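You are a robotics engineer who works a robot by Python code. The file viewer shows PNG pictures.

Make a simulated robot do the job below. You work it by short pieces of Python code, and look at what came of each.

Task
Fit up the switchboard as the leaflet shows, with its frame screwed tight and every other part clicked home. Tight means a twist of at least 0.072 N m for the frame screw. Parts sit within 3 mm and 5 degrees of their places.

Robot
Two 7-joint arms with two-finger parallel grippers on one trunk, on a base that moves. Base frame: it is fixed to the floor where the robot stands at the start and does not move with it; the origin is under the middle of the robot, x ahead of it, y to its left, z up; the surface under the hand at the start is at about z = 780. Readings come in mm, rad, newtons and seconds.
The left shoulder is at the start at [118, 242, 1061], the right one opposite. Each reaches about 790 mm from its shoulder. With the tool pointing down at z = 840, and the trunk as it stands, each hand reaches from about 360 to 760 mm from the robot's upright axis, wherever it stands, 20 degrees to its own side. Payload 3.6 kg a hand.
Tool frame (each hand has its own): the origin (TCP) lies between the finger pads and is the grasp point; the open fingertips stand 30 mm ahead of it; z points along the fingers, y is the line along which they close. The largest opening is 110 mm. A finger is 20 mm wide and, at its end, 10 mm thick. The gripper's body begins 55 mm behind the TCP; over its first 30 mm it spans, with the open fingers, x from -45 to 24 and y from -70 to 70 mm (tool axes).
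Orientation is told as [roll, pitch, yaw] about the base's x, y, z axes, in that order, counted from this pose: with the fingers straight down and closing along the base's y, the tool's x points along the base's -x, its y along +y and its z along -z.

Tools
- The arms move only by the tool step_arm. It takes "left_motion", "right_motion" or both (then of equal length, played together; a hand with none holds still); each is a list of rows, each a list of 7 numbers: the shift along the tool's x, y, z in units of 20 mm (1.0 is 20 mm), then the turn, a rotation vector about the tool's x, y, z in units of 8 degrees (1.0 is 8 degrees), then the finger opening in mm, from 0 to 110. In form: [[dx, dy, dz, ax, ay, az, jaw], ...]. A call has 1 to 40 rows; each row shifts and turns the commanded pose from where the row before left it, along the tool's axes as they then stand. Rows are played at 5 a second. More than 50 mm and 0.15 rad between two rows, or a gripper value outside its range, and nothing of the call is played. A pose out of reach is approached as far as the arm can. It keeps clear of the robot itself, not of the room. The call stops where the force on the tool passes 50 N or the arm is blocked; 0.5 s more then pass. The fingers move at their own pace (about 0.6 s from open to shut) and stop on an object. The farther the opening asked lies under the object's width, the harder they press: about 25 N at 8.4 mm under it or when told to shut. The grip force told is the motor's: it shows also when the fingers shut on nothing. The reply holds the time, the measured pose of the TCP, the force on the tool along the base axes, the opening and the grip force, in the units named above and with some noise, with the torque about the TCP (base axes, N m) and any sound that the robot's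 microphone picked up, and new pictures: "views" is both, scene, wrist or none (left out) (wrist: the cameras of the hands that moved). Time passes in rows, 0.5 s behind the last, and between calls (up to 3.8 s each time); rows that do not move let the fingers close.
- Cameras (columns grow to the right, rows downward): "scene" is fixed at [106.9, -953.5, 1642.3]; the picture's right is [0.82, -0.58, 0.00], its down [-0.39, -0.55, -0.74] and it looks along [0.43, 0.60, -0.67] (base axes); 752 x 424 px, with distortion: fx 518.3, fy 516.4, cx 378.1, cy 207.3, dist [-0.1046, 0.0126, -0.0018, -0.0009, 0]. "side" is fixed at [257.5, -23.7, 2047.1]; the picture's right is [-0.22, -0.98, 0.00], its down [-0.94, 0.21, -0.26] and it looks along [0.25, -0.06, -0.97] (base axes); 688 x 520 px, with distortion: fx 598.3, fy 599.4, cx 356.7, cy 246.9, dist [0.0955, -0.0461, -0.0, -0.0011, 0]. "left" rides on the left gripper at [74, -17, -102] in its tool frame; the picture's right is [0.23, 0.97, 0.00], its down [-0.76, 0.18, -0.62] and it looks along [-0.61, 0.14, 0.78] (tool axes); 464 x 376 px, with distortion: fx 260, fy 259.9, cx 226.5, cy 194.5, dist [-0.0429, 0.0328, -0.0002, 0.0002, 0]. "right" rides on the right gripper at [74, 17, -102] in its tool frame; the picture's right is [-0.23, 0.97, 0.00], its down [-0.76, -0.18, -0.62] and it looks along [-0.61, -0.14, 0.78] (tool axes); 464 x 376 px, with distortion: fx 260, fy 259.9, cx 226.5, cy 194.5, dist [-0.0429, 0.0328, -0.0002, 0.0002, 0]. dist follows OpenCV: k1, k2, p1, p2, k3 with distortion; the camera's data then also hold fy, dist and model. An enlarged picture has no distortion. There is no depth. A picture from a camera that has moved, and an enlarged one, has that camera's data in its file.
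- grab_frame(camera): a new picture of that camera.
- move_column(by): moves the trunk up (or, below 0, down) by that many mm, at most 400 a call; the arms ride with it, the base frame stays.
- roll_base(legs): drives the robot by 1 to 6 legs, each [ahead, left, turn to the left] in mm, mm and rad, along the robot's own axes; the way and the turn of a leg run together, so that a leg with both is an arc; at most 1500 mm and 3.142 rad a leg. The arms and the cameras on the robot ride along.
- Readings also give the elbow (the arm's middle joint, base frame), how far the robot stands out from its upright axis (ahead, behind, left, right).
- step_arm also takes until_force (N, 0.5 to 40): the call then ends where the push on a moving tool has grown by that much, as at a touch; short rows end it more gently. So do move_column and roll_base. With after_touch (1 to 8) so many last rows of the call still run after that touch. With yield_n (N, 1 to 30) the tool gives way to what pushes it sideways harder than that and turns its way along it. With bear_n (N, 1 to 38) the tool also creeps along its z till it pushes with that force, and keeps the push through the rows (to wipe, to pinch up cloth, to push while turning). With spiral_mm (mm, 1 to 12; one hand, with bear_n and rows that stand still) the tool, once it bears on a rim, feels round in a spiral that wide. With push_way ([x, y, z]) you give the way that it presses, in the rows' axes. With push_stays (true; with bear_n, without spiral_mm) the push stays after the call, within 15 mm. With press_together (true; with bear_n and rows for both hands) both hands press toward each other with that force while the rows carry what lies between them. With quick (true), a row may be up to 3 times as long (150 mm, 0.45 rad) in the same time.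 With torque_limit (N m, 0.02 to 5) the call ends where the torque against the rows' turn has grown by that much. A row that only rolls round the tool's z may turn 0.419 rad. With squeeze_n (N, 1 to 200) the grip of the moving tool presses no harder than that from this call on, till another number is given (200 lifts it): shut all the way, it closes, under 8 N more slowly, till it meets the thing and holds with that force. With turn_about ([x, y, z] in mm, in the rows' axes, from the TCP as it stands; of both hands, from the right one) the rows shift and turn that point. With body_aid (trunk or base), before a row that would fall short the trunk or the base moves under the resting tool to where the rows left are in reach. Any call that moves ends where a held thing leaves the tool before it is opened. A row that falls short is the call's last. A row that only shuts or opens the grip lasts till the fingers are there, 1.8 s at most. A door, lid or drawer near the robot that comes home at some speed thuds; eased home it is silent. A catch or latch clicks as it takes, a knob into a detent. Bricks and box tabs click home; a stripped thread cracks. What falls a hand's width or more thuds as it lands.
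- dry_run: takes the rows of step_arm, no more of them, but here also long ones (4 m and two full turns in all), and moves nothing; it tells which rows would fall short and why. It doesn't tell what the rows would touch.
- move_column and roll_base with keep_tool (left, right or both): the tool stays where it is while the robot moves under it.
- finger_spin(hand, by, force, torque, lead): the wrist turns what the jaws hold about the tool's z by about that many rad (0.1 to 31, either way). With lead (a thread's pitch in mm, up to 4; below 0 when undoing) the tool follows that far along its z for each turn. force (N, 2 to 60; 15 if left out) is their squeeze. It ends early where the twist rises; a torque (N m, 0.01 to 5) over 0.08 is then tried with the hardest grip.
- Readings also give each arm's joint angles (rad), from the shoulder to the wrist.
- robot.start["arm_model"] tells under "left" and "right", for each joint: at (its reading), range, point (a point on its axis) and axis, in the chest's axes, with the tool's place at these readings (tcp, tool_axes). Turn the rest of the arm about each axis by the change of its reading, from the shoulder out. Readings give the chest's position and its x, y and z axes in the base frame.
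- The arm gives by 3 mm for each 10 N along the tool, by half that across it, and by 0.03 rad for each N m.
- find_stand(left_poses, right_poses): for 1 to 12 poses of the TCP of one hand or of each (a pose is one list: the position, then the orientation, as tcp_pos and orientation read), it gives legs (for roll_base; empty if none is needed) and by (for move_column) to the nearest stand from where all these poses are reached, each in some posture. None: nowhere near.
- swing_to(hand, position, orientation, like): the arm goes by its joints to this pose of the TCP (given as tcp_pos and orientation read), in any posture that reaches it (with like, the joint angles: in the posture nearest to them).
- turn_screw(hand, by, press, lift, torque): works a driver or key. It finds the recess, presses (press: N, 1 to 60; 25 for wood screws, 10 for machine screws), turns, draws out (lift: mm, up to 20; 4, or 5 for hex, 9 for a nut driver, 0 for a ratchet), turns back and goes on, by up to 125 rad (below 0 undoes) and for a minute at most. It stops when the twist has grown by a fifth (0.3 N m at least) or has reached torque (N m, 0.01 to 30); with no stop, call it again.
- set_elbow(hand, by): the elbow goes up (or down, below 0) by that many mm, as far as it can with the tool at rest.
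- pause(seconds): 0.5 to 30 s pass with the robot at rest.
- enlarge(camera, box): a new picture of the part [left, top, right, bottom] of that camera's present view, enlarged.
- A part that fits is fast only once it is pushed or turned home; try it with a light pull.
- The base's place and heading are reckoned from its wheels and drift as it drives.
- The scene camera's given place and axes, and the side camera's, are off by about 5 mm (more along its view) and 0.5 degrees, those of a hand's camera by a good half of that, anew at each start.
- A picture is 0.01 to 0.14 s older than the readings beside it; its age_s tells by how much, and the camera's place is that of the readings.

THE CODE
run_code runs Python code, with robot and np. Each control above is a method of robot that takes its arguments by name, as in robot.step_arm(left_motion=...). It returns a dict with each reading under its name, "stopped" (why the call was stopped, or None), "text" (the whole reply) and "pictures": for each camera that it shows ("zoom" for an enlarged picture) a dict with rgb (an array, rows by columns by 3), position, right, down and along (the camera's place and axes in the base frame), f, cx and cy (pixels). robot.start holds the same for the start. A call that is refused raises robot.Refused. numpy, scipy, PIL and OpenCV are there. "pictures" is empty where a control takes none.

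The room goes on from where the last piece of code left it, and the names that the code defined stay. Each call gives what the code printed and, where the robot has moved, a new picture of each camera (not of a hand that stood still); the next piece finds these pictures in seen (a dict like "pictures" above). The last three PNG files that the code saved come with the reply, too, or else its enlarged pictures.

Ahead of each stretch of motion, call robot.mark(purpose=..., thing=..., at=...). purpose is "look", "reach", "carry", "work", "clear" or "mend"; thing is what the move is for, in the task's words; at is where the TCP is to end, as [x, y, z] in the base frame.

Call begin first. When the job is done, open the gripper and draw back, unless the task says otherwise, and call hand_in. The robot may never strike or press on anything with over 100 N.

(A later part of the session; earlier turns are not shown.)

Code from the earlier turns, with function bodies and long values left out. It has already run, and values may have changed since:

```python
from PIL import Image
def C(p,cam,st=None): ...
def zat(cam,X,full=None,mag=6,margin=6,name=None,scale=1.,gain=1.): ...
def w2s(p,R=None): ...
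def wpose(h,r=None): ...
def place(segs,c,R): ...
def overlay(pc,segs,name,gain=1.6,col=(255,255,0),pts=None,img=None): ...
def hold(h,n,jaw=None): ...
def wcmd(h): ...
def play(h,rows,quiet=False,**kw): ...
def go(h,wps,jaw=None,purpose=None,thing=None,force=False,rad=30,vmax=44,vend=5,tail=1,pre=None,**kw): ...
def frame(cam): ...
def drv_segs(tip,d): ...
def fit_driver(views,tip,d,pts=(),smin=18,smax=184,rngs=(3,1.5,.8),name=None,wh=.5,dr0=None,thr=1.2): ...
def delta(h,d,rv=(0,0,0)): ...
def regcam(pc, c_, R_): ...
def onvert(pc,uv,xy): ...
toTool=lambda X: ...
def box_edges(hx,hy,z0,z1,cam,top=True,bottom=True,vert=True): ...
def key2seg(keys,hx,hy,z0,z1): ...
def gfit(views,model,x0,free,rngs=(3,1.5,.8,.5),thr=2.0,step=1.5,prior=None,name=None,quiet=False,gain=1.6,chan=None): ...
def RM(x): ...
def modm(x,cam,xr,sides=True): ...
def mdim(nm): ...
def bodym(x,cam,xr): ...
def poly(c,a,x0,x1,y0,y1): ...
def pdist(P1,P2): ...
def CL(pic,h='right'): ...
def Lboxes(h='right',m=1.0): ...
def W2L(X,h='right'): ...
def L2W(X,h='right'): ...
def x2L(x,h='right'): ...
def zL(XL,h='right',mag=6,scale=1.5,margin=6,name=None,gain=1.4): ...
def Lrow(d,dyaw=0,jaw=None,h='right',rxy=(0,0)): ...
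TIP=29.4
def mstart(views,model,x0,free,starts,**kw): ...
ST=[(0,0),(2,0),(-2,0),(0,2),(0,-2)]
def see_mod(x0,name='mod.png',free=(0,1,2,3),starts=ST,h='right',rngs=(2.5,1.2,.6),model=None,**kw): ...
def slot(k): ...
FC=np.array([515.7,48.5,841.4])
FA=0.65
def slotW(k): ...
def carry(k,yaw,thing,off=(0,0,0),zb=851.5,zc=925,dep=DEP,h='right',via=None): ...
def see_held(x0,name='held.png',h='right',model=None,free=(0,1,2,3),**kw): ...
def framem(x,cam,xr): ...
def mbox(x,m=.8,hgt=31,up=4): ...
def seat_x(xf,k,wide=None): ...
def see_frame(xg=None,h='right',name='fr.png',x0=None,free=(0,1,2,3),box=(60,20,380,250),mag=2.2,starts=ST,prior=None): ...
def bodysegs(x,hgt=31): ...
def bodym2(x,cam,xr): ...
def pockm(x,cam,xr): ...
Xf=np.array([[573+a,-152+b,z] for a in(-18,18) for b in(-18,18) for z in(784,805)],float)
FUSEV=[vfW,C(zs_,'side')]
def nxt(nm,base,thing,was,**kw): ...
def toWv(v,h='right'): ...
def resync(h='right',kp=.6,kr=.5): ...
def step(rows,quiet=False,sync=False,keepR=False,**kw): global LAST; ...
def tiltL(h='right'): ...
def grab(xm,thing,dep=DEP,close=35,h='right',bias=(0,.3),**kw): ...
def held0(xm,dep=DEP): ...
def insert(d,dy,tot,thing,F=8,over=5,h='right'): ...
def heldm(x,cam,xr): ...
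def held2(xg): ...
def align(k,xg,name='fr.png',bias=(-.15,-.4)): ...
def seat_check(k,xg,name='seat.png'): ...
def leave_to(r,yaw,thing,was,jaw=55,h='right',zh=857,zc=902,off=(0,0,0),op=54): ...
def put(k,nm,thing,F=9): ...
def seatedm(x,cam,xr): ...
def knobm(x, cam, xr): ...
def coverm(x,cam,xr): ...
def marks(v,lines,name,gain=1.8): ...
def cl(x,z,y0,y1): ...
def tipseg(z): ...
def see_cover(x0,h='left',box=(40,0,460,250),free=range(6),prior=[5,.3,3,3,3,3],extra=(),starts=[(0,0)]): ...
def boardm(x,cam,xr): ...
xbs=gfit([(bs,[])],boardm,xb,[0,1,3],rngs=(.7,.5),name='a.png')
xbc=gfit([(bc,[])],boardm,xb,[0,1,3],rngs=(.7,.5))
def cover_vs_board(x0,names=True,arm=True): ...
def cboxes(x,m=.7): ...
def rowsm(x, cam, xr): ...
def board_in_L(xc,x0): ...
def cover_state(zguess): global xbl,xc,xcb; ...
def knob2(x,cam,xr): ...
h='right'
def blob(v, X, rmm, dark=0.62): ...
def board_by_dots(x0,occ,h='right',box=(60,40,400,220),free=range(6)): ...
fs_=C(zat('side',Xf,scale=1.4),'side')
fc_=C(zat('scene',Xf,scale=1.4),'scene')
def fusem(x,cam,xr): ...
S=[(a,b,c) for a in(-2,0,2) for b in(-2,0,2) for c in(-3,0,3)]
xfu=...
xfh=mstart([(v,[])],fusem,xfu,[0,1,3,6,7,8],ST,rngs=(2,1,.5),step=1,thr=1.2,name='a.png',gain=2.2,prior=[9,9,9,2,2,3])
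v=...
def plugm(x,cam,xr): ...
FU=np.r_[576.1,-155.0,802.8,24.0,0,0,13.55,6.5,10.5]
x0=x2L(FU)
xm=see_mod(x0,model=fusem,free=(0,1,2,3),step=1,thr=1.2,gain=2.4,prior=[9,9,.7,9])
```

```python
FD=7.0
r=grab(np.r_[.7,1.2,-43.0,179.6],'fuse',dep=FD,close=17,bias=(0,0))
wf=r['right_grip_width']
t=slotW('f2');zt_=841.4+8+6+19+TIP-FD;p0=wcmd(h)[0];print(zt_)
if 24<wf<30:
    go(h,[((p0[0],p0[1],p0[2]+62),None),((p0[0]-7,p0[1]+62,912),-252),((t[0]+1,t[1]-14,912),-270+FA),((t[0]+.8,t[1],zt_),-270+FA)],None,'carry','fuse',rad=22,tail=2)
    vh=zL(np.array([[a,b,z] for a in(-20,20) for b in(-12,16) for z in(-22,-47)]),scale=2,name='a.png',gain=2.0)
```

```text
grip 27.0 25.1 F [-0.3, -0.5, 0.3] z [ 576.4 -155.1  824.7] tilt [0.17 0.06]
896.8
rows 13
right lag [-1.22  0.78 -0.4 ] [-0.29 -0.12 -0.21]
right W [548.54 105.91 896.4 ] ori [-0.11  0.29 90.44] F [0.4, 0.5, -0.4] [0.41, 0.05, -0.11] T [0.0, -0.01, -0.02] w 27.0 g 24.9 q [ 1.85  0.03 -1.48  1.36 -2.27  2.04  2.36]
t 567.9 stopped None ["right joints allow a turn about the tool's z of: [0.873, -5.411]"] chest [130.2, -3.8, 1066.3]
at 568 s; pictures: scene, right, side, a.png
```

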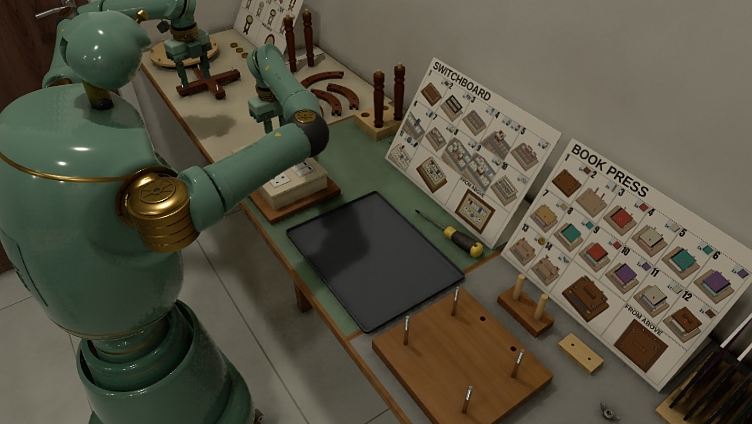

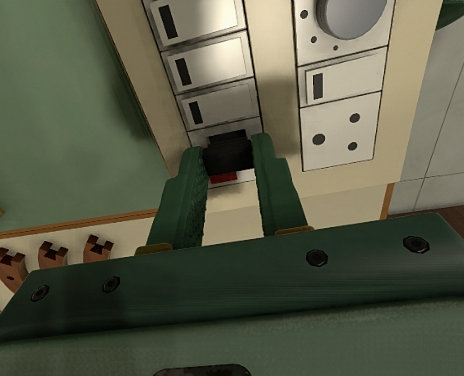

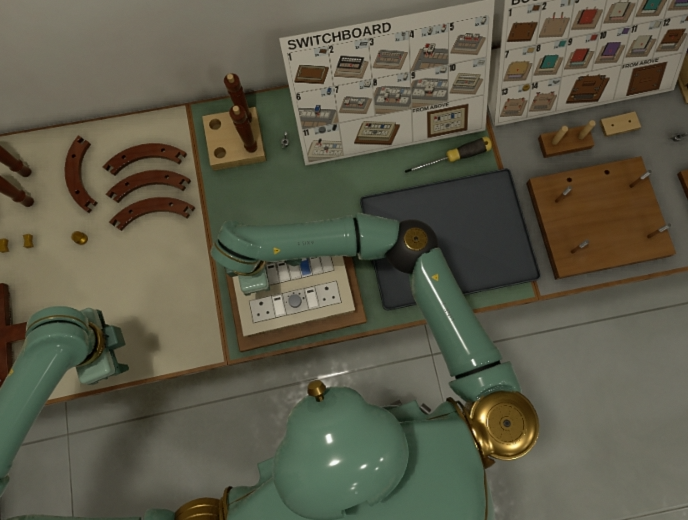

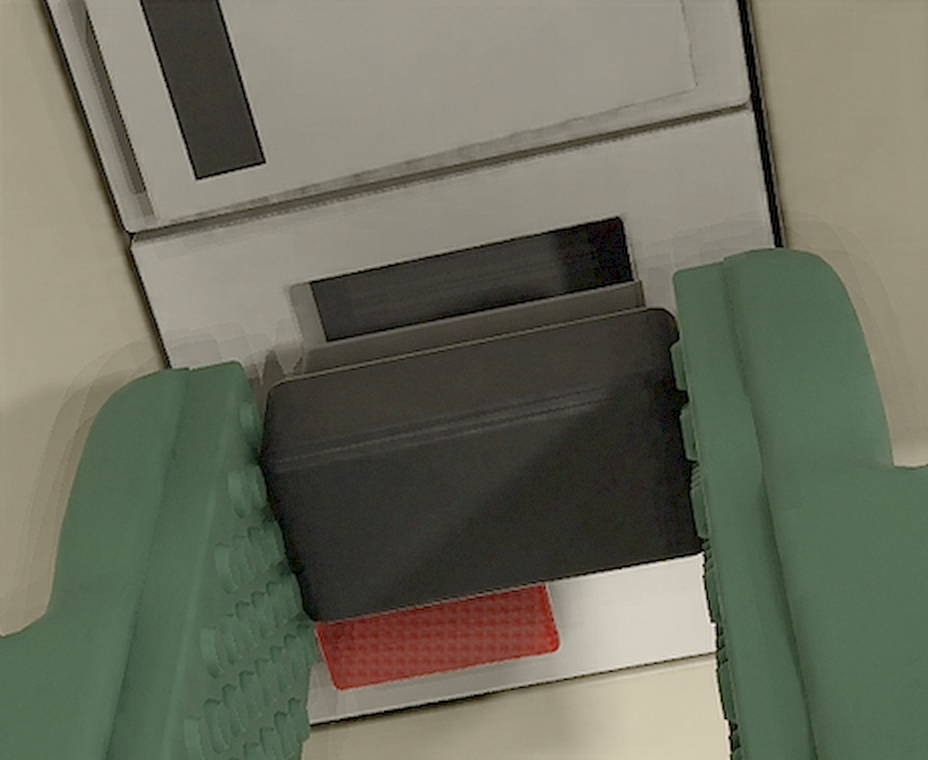

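```python
RHO=1.2
def rbox(x,cam,xr,skip=()):
    # silhouette of a rounded box; x: centre of top, angles, hx, hy, H
    R=RM(x);c=np.array(x[:3]);cl_=RM(xr).T@(cam-xr[:3]);cl2=R.T@(cam-c)
    lo=np.array([-x[6]+RHO,-x[7]+RHO,-x[8]+RHO]);hi=np.array([x[6]-RHO,x[7]-RHO,-RHO])
    lr=np.array([-xr[6]+RHO,-xr[7]+RHO,-xr[8]+RHO]);hr=np.array([xr[6]-RHO,xr[7]-RHO,-RHO]);sg=[]
    for ax in range(3):
        i,j=[k for k in range(3) if k!=ax]
        for si in(0,1):
            for sj in(0,1):
                vi=cl_[i]>hr[i] if si else cl_[i]<lr[i];vj=cl_[j]>hr[j] if sj else cl_[j]<lr[j]
                if vi==vj or ax in skip: continue
                a=np.zeros(3);a[i]=(lo,hi)[si][i];a[j]=(lo,hi)[sj][j];b=a.copy();a[ax]=lo[ax];b[ax]=hi[ax]
                n=np.cross(b-a,cl2-a);n/=np.linalg.norm(n)
                if n@((a+b)/2-(lo+hi)/2)<0:n=-n
                sg.append((a+n*RHO,b+n*RHO))
    return place(sg,c,R)
y=np.r_[xfh[:6],14,6.9,11.5];y[2]=800
y=gfit([(FUSEV[-1],[])],rbox,y,[0,1,2,3,7,8],rngs=(1,.6,.4),step=.7,thr=1,name='a.png',gain=2.4)
yp=gfit([(FUSEV[-1],[])],plugm,np.r_[y[:6],12,5,18.3],[6,7,8],rngs=(1,.6,.4),step=.7,thr=1)
y2=gfit([(see_mod.v,Lboxes())],rbox,np.r_[.7,1.2,-43,179.5,xm[4:6],y[6:9]],[0,1,2,3],rngs=(1,.6,.4),step=.7,thr=1,name='b.png',gain=2.4)
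yp2=gfit([(see_mod.v,[(y2[:3],RM(y2),np.array([-14.3,-7.2,-y[8]-.3]),np.array([14.3,7.2,0]))])],plugm,np.r_[y2[:6],yp[6:9]],[6,8],rngs=(1,.6,.4),step=.7,thr=1)
```

```text
gfit [ 575.04 -155.62  801.78   23.61    0.      0.     14.      6.91   11.18] n 128 med 0.006 inl 0.99
gfit [ 575.04 -155.62  801.78   23.61    0.      0.     12.1     5.05   18.13] n 58 med 0.013 inl 1.00
gfit [  0.36   0.53 -44.29 179.34  -0.34  -0.12  14.     6.91  11.18] n 107 med 0.013 inl 1.00
gfit [  0.36   0.53 -44.29 179.34  -0.34  -0.12  11.96   5.05  17.92] n 35 med 0.004 inl 1.00
at 568 s; pictures: a.png, b.png
```

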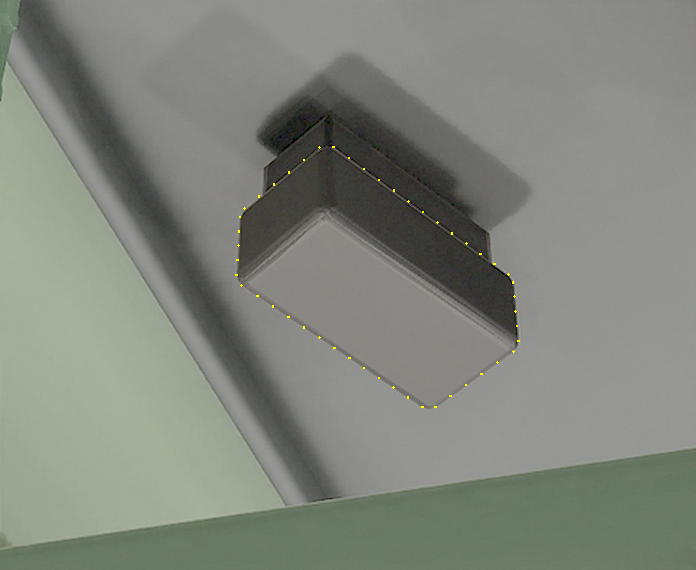

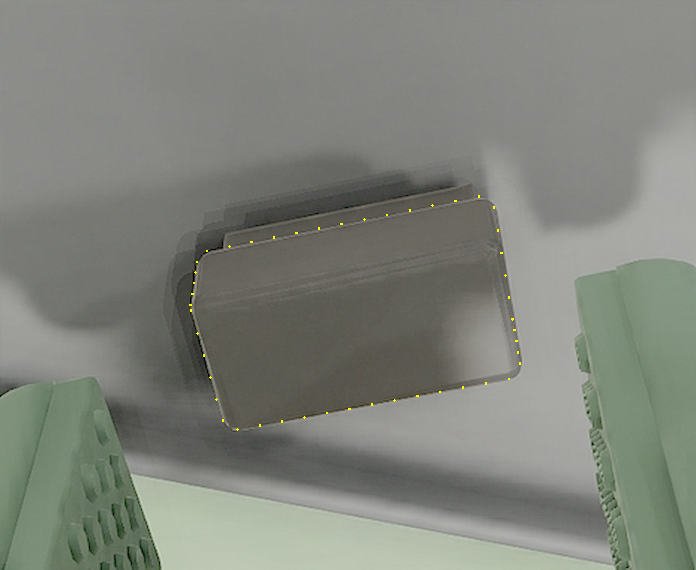

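```python
def fuseh(x,cam,xr):
    sg=rbox(x,cam,xr,skip=(1,2));A=lambda *v:np.array(v,float);z=-17.95
    return sg+place([(A(-12,-5.03,z),A(12,-5.03,z)),(A(-12,-5.03,z),A(-12,-5.03,z+3)),(A(12,-5.03,z),A(12,-5.03,z+3))],x[:3],RM(x))
def fuse_state(x0b,xh0,name='a.png'):
    vh=zL(np.array([[a,b,z] for a in(-20,20) for b in(-12,16) for z in(-22,-47)]),scale=2)
    xh=gfit([(vh,[])],fuseh,xh0,[0,1,2,3,4],rngs=(.9,.5,.3),step=.6,thr=1,prior=[.5,2,.3,.5,.5])
    fb=[(xh[:3],RM(xh),np.array([-14.5,-7.3,-11.5]),np.array([14.5,7.3,0.])),(xh[:3],RM(xh),np.array([-12.4,-5.4,-18.4]),np.array([12.4,5.4,0.]))]
    xb=board_by_dots(x0b,Lboxes()+fb,box=(200,0,420,180))
    pc0=xb[:3]+RM(xb)@[34,56.25,8]
    xp=gfit([(vh,Lboxes()+fb)],pockm,np.r_[pc0,xb[3:6],-12.25,12.25,-5.3,5.3],[6,7,8],rngs=(.8,.5,.3),step=.6,thr=1,prior=[1,1,1])
    pb=xh[:3]+RM(xh)@[0,0,-18];print('pocket by dots',pc0.round(2),'plug',pb.round(2),'d',(pc0-pb).round(2),'dyaw',round((xb[3]-xh[3]+90)%180-90,2))
    o=overlay(vh,fuseh(xh,vh['position'],xh),None,2.0);overlay(vh,pockm(xp,0,0),name,col=(0,255,255),img=o)
    return xh,xb,xp
xh,xbf,xp=fuse_state(x2L(np.r_[FC+[.5,0,0],FA,0,0]),np.r_[0,-.7,-23.7,180,0,0,14,6.91,11.18])
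```

```text
gfit [  0.02  -1.27 -23.56 179.8   -0.45   0.    14.     6.91  11.18] n 134 med 0.010 inl 1.00
dots [  32.89   57.25  -54.68 -179.83    0.21    0.03] 16 res 0.04 0.012
gfit [  -0.95    0.93  -46.49 -179.83    0.21    0.03  -12.28   12.24   -5.56    5.3 ] n 54 med 0.011 inl 1.00
pocket by dots [ -0.95   0.93 -46.49] plug [  0.02  -1.13 -41.56] d [-0.98  2.06 -4.93] dyaw 0.37
at 568 s; pictures: a.png
```

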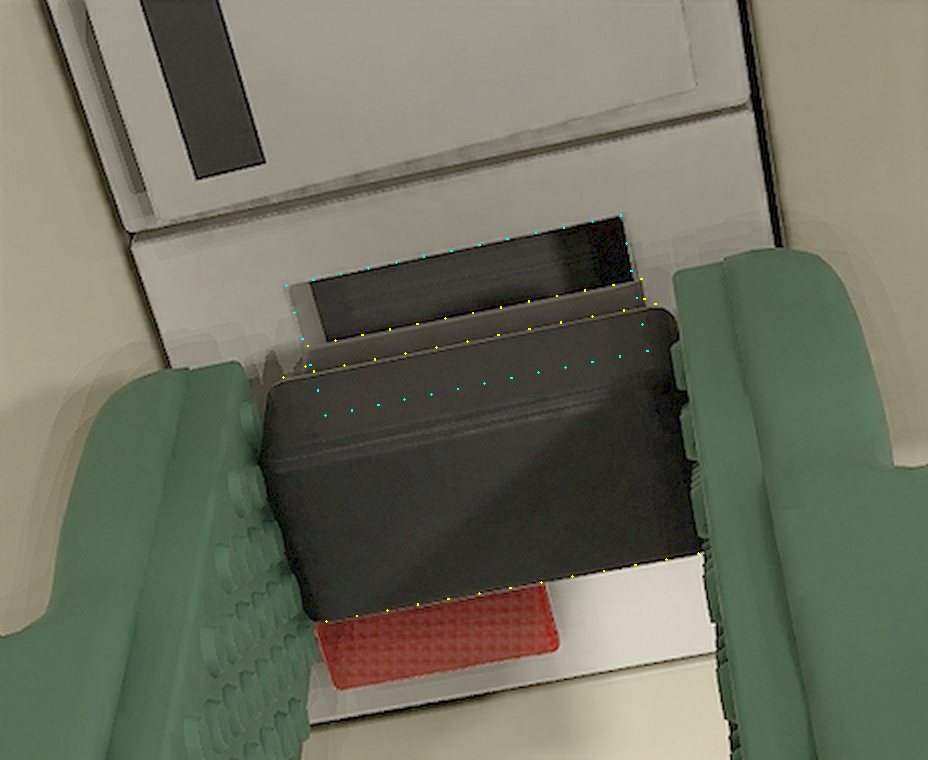

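```python
robot.mark(purpose='carry',thing='fuse',at=[float(v) for v in w2s(L2W([-.98,2.18,-11.8]))])
play(h,Lrow((-.75,1.65,-1.2),.3)+Lrow((-.23,.53,-1.3))+hold(h,2))
x0=xbf.copy();x0[:3]-=[-.98,2.18,-2.5];x0[3]-=.3
xh,xbf,xp=fuse_state(x0,xh)
```

```text
right lag [-0.23  0.34  0.3 ] [-0.17 -0.12 -0.05]
right W [550.53 103.31 894.6 ] ori [-0.11  0.17 90.9 ] F [-0.1, 0.7, 0.1] [0.07, 0.29, -0.04] T [0.02, -0.01, 0.0] w 27.0 g 24.7 q [ 1.85  0.04 -1.49  1.36 -2.27  2.04  2.34]
t 568.8 stopped None ["right joints allow a turn about the tool's z of: [0.873, -5.411]"] chest [130.2, -3.8, 1066.3]
gfit [  0.17  -0.79 -22.62 180.03  -0.37   0.    14.     6.91  11.18] n 133 med 0.022 inl 0.98
dots [  35.47   54.48  -52.63 -180.35    0.2     0.01] 18 res 0.04 0.013
gfit [   1.13   -1.54  -44.44 -180.35    0.2     0.01  -12.25   12.27   -5.58    5.3 ] n 41 med 0.008 inl 1.00
pocket by dots [  1.13  -1.54 -44.44] plug [  0.17  -0.68 -40.62] d [ 0.96 -0.86 -3.81] dyaw -0.37
at 569 s; pictures: scene, side, a.png
```

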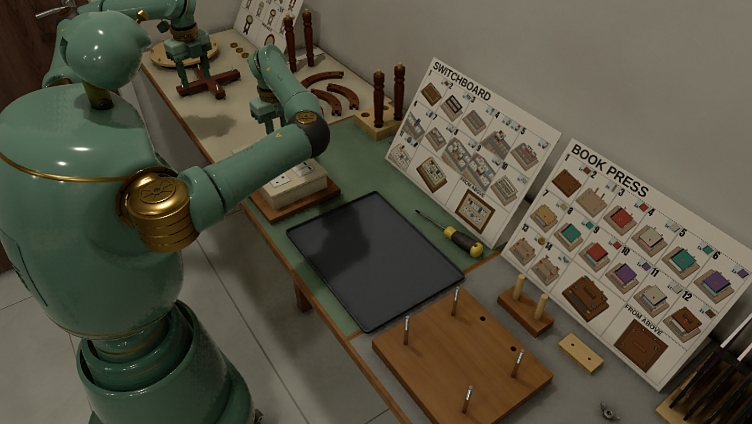

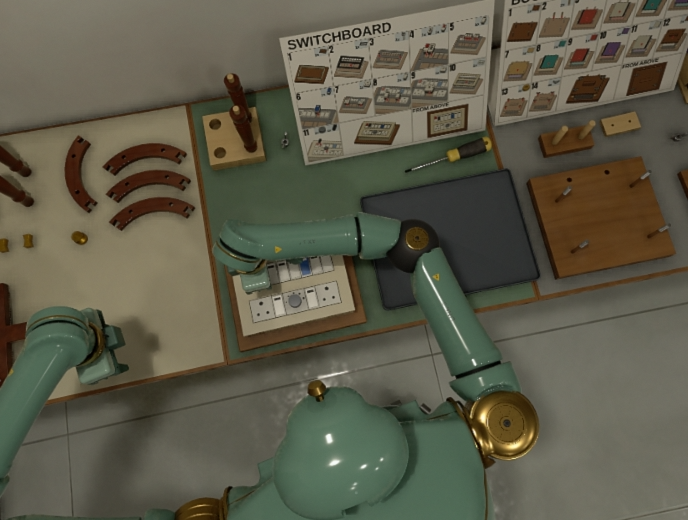

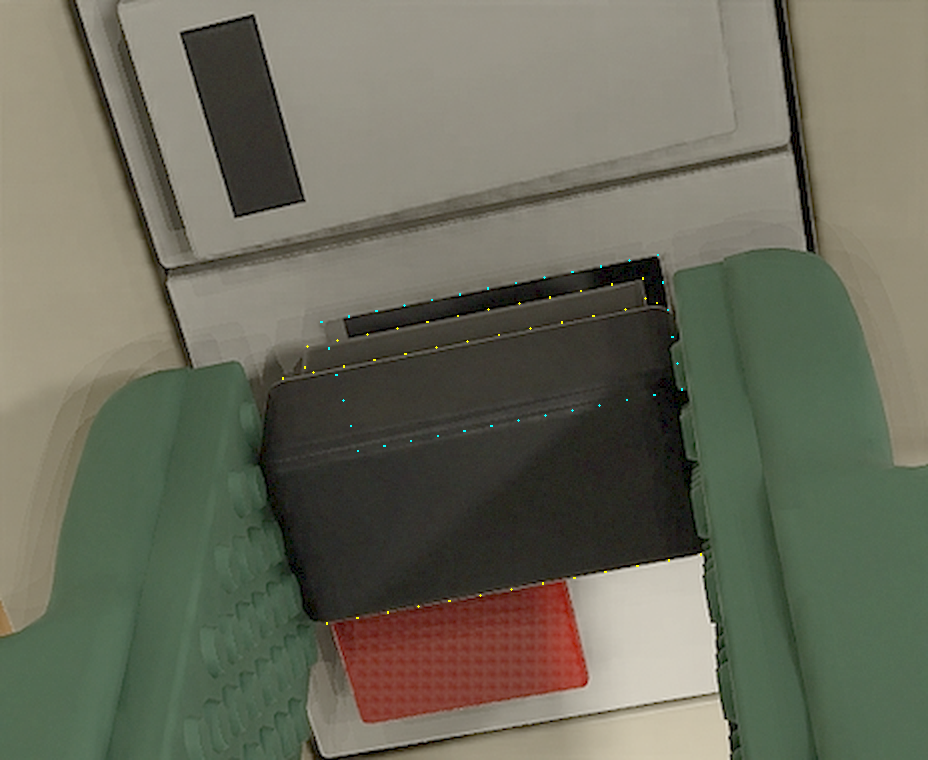

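```python
xh=np.r_[0.02,-1.27,-23.56,179.9,-.45,0,14,6.91,11.18]
z0=wpose(h)[0][2]
rows=Lrow((.8,-.2,-.5),-.15)+Lrow((0,0,-.8))+Lrow((0,0,-1.5))*2+Lrow((0,0,-2))*2+Lrow((0,0,-1.5))*5
r=play(h,rows,until_force=9,keepR=True);print('down',z0-wpose(h)[0][2])
x0=xbf.copy();x0[:3]-=[1,-.3,-(z0-wpose(h)[0][2])]
fb=[(xh[:3],RM(xh),np.array([-14.5,-7.3,-11.5]),np.array([14.5,7.3,0.]))]
xb_=board_by_dots(x0,Lboxes()+fb,box=(200,0,440,180));print('cap bottom in board',(RM(xb_).T@(xh[:3]-[0,0,11.18]-xb_[:3])).round(2))
zL(np.array([[a,b,z] for a in(-24,24) for b in(-12,20) for z in(-22,-40)]),scale=2,name='a.png',gain=2.0);
```

```text
right lag [0. 0. 0.] [ 0.12 -0.06  0.22]
right W [551.43 103.71 883.7 ] ori [-0.06 -0.11 91.02] F [0.9, 1.8, 2.2]  T [0.06, 0.01, 0.0] w 27.0 g 25.0 q [ 1.82  0.04 -1.49  1.37 -2.28  2.01  2.36]
t 571.8 stopped stopped in row 11 (right hand): the force on the tool changed by as much as was asked; the commanded pose now lies on the row's line, as far along as the tool got ["right joints allow a turn about the tool's z of: [0.873, -5.411]", 'heard: snap', "stopped in row 11 (right hand): the force on the tool changed by as much as was asked; the commanded pose now lies on the row's line, as far along as the tool got"] chest [130.1, -3.6, 1066.2]
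down 10.899999999999977
dots [  34.25   55.69  -40.43 -180.36   -0.07    0.06] 18 res 0.05 0.011
cap bottom in board [33.87 57.17  5.8 ]
at 572 s; pictures: scene, right, side, a.png
```

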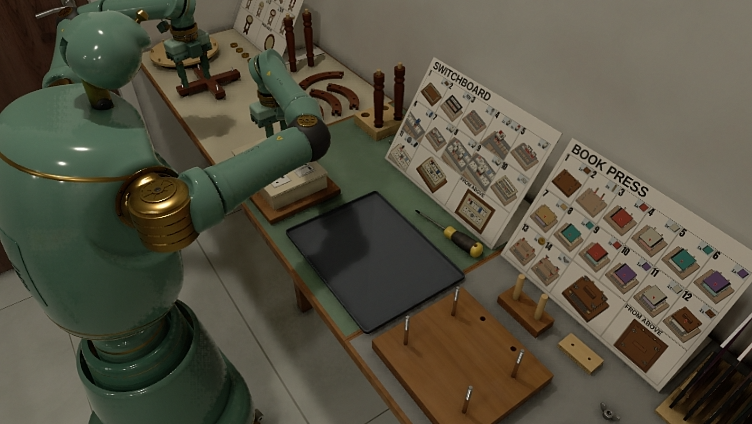

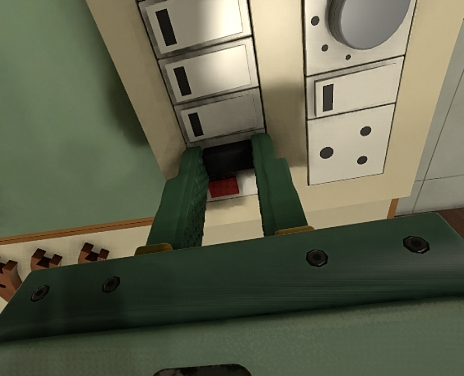

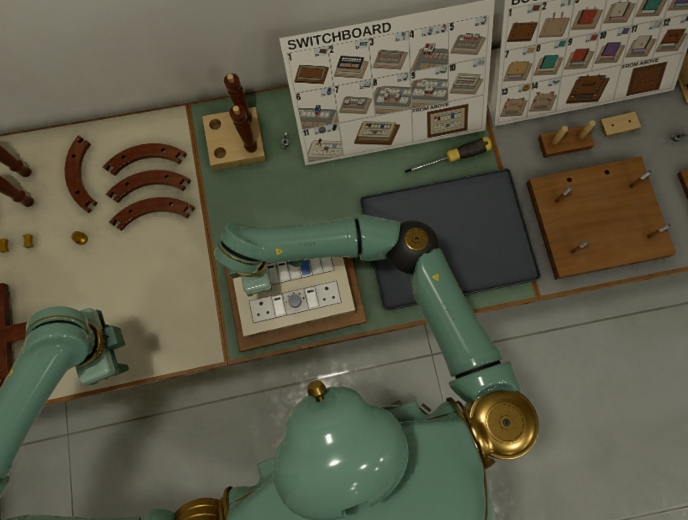

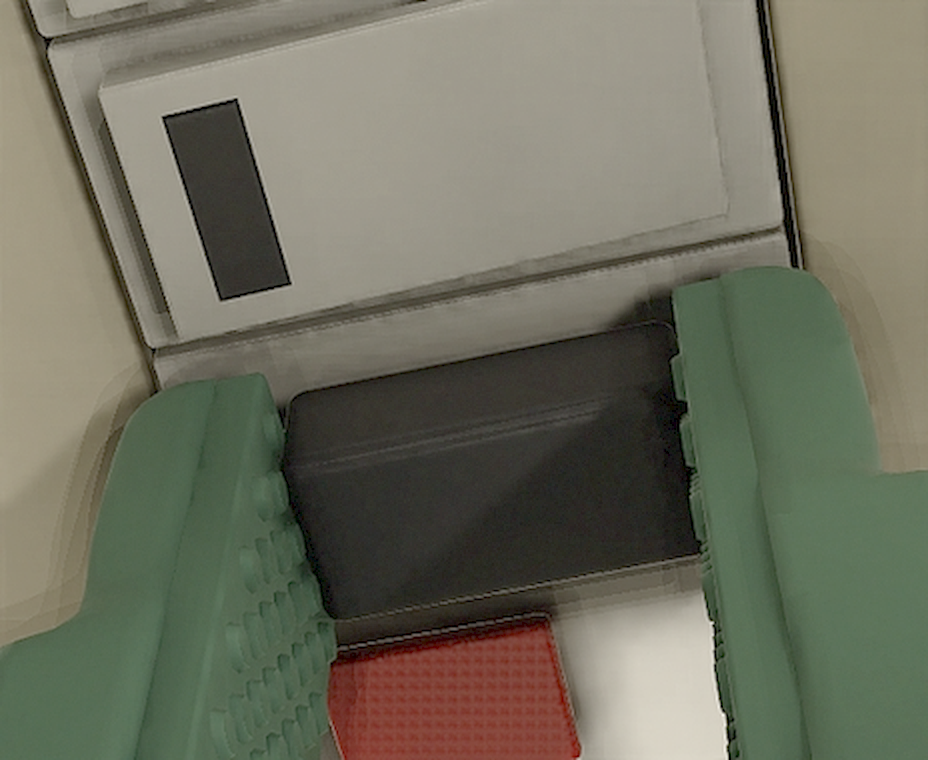

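```python
robot.mark(purpose='clear',thing='fuse',at=[float(v) for v in w2s((480,-300,985))])
play(h,hold(h,1,36)+Lrow((0,0,6),jaw=36)+Lrow((0,0,14),jaw=36),quiet=True);resync(h,.7,.35);p0=wcmd(h)[0]
go(h,[((p0[0],p0[1],p0[2]+30),None),((p0[0]-15,p0[1]-110,970),None),((480,-300,985),None)],56,None,None,rad=25)
Xb=np.array([[515+a,48+b,z] for a in(-95,95) for b in(-130,130) for z in(800,862)],float)
es=C(zat('side',Xb,scale=1.6,name='a.png',gain=1.2),'side');ec=C(zat('scene',Xb,scale=1.6,name='b.png',gain=1.2),'scene')
zat('scene',np.array([slotW('f2')+[a,b,z] for a in(-30,30) for b in(-30,30) for z in(8,20)]+[slotW('n3')+[-20,-20,8]]),scale=1.5,name='c.png',gain=1.4);
```

```text
rows 15
right lag [-2.17  0.51  1.4 ] [ 0.17 -0.05  0.14]
right W [ 477.83 -299.49  986.4 ] ori [-0.06 -0.17 91.02] F [0.0, -0.5, 0.1]  T [0.01, 0.01, 0.0] w 55.8 g 0.1 q [ 2.13  1.36 -1.44  2.22 -2.14  2.34  1.73]
t 576.2 stopped None ["right joints allow a turn about the tool's z of: [1.571, -4.712]"] chest [130.2, -3.9, 1066.3]
at 576 s; pictures: scene, right, side, a.png, b.png, c.png
```

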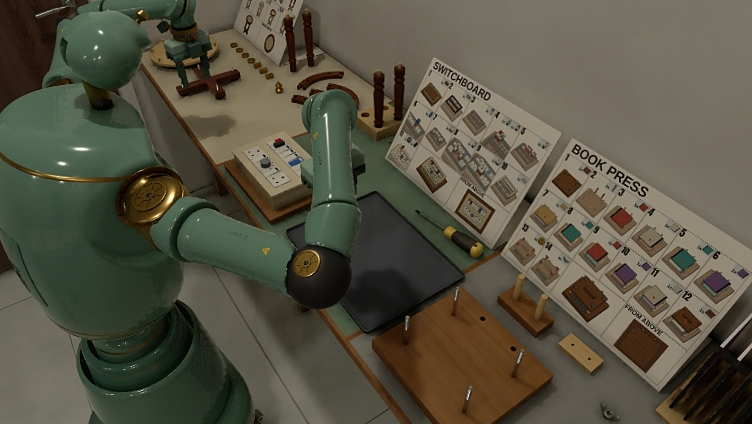

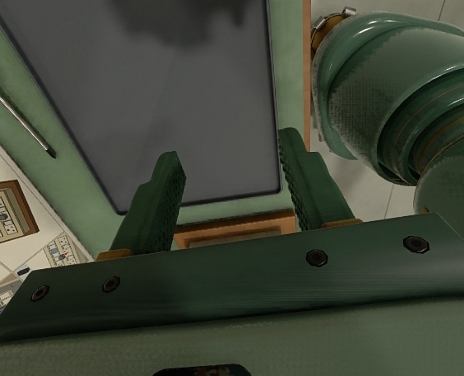

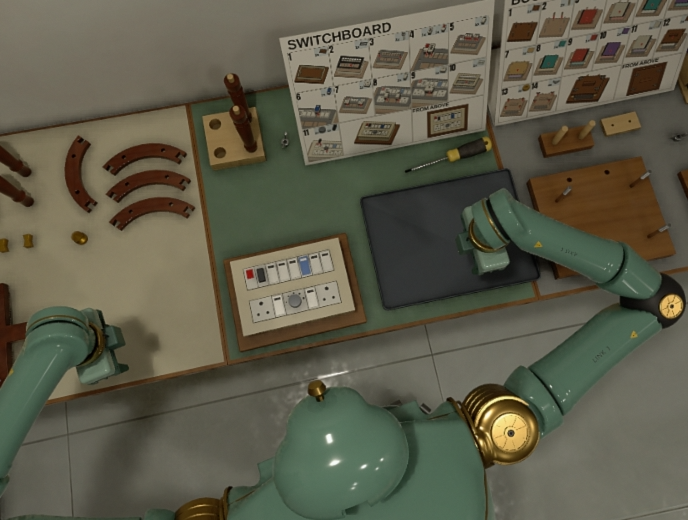

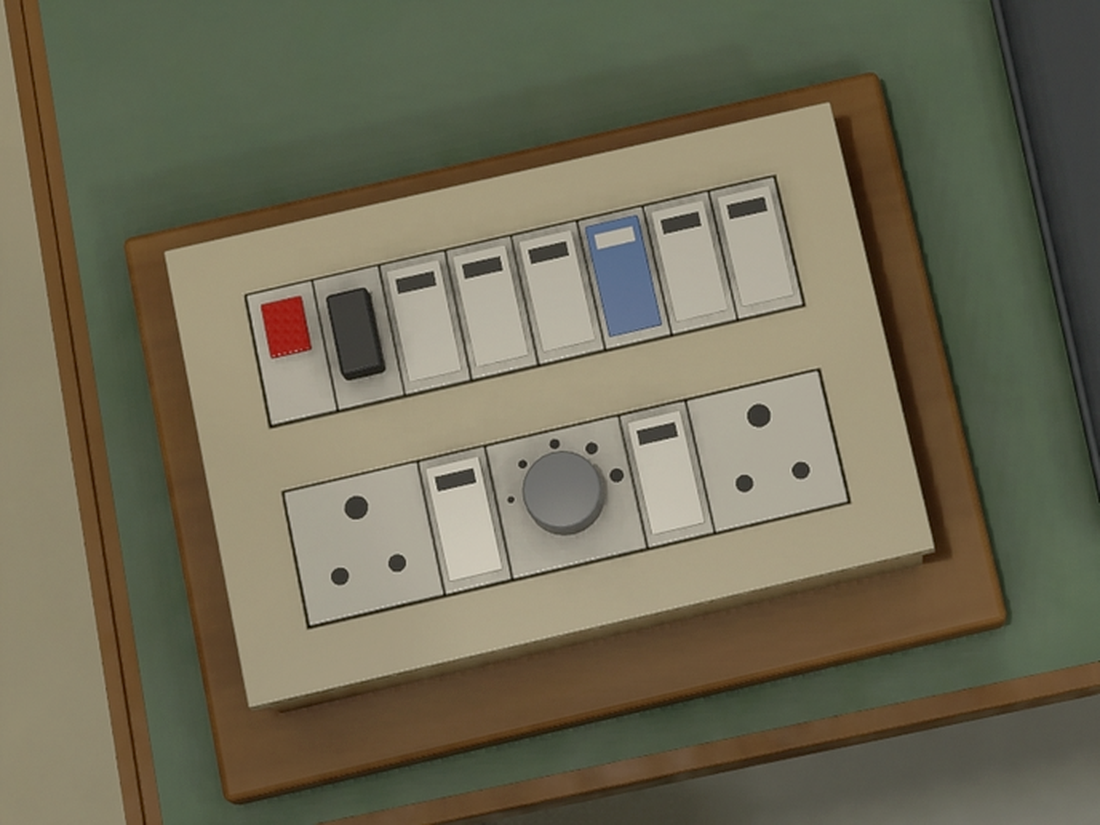

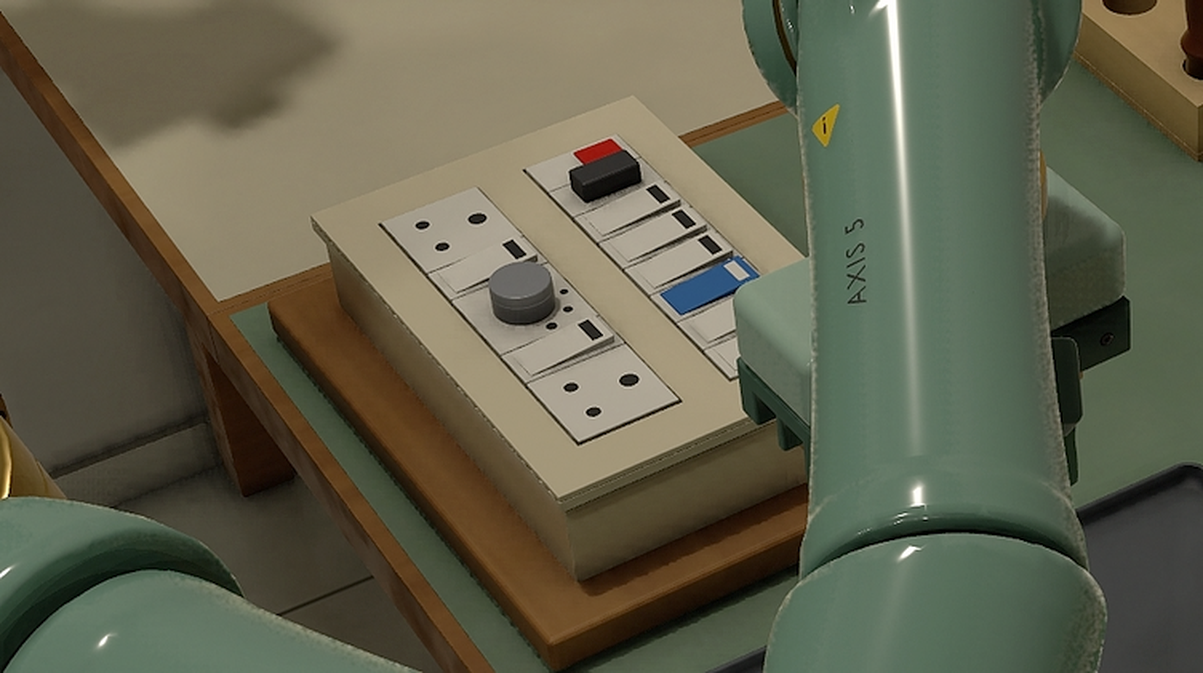

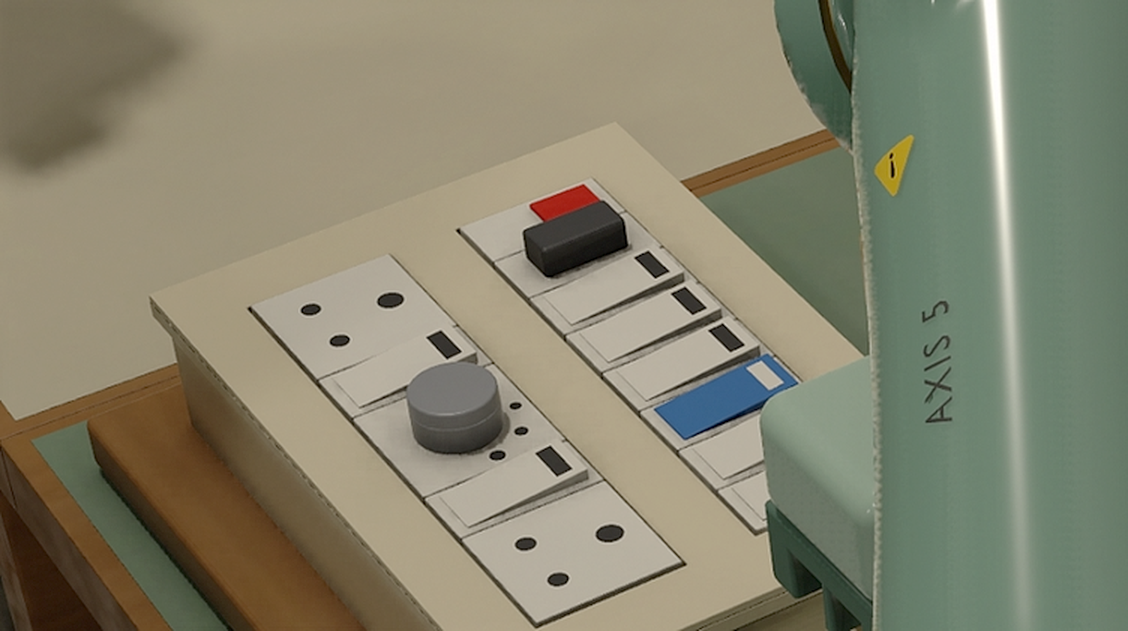

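```python
S_=regcam(es,xbs[:3],RM(xbs));C_=regcam(ec,xbc[:3],RM(xbc))
gfit([(S_,[]),(C_,[])],rbox,np.r_[34,56.25,19.2,0,0,0,14,6.91,11.18],[0,1,2,3],rngs=(1.5,.8,.5),step=1)
gfit([(S_,[]),(C_,[])],knob2,np.r_[-34,0,22,13,14],[0,1,2],rngs=(1.5,.8,.5),step=1)
gfit([(S_,[]),(C_,[])],coverm,np.r_[0,0,7.5,0,0,0],range(6),rngs=(1,.6,.5))
st=robot.start['pictures'];now=frame('side')
Image.fromarray(np.vstack([st['side']['rgb'][40:380],now['rgb'][40:380]])).resize((1100,1087),Image.LANCZOS).save('cmp.png')
```

```text
gfit [33.75 55.97 20.39  0.6   0.    0.   14.    6.91 11.18] n 137 med 0.071 inl 0.82
gfit [-34.09  -0.19  23.68  13.    14.  ] n 98 med 0.077 inl 0.79
gfit [-0.41 -0.13  8.14  0.11  0.12 -0.46] n 1759 med 0.098 inl 0.78
at 576 s; pictures: cmp.png
```

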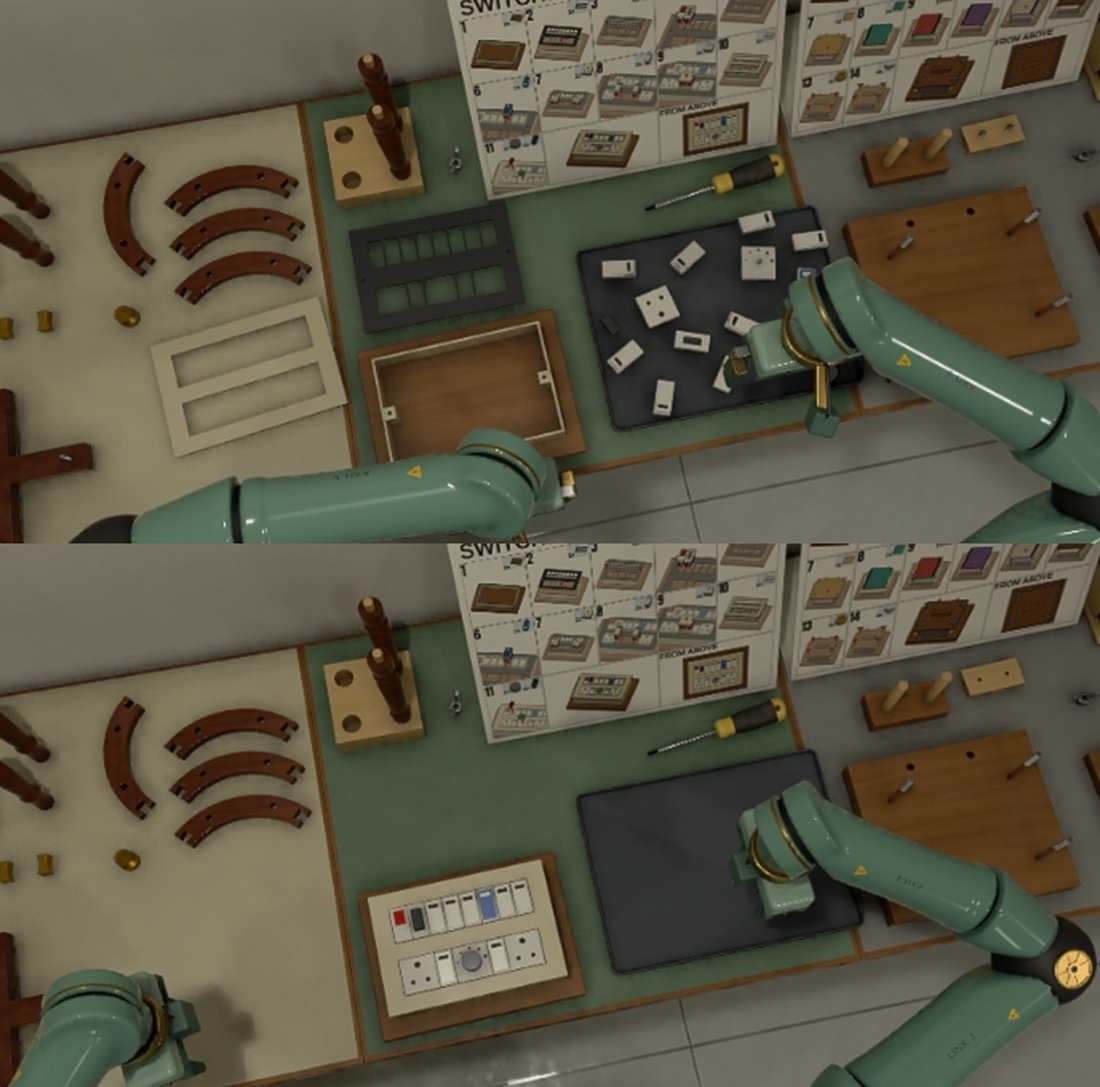

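Request:
hand_in()

```text
Handed in.
```

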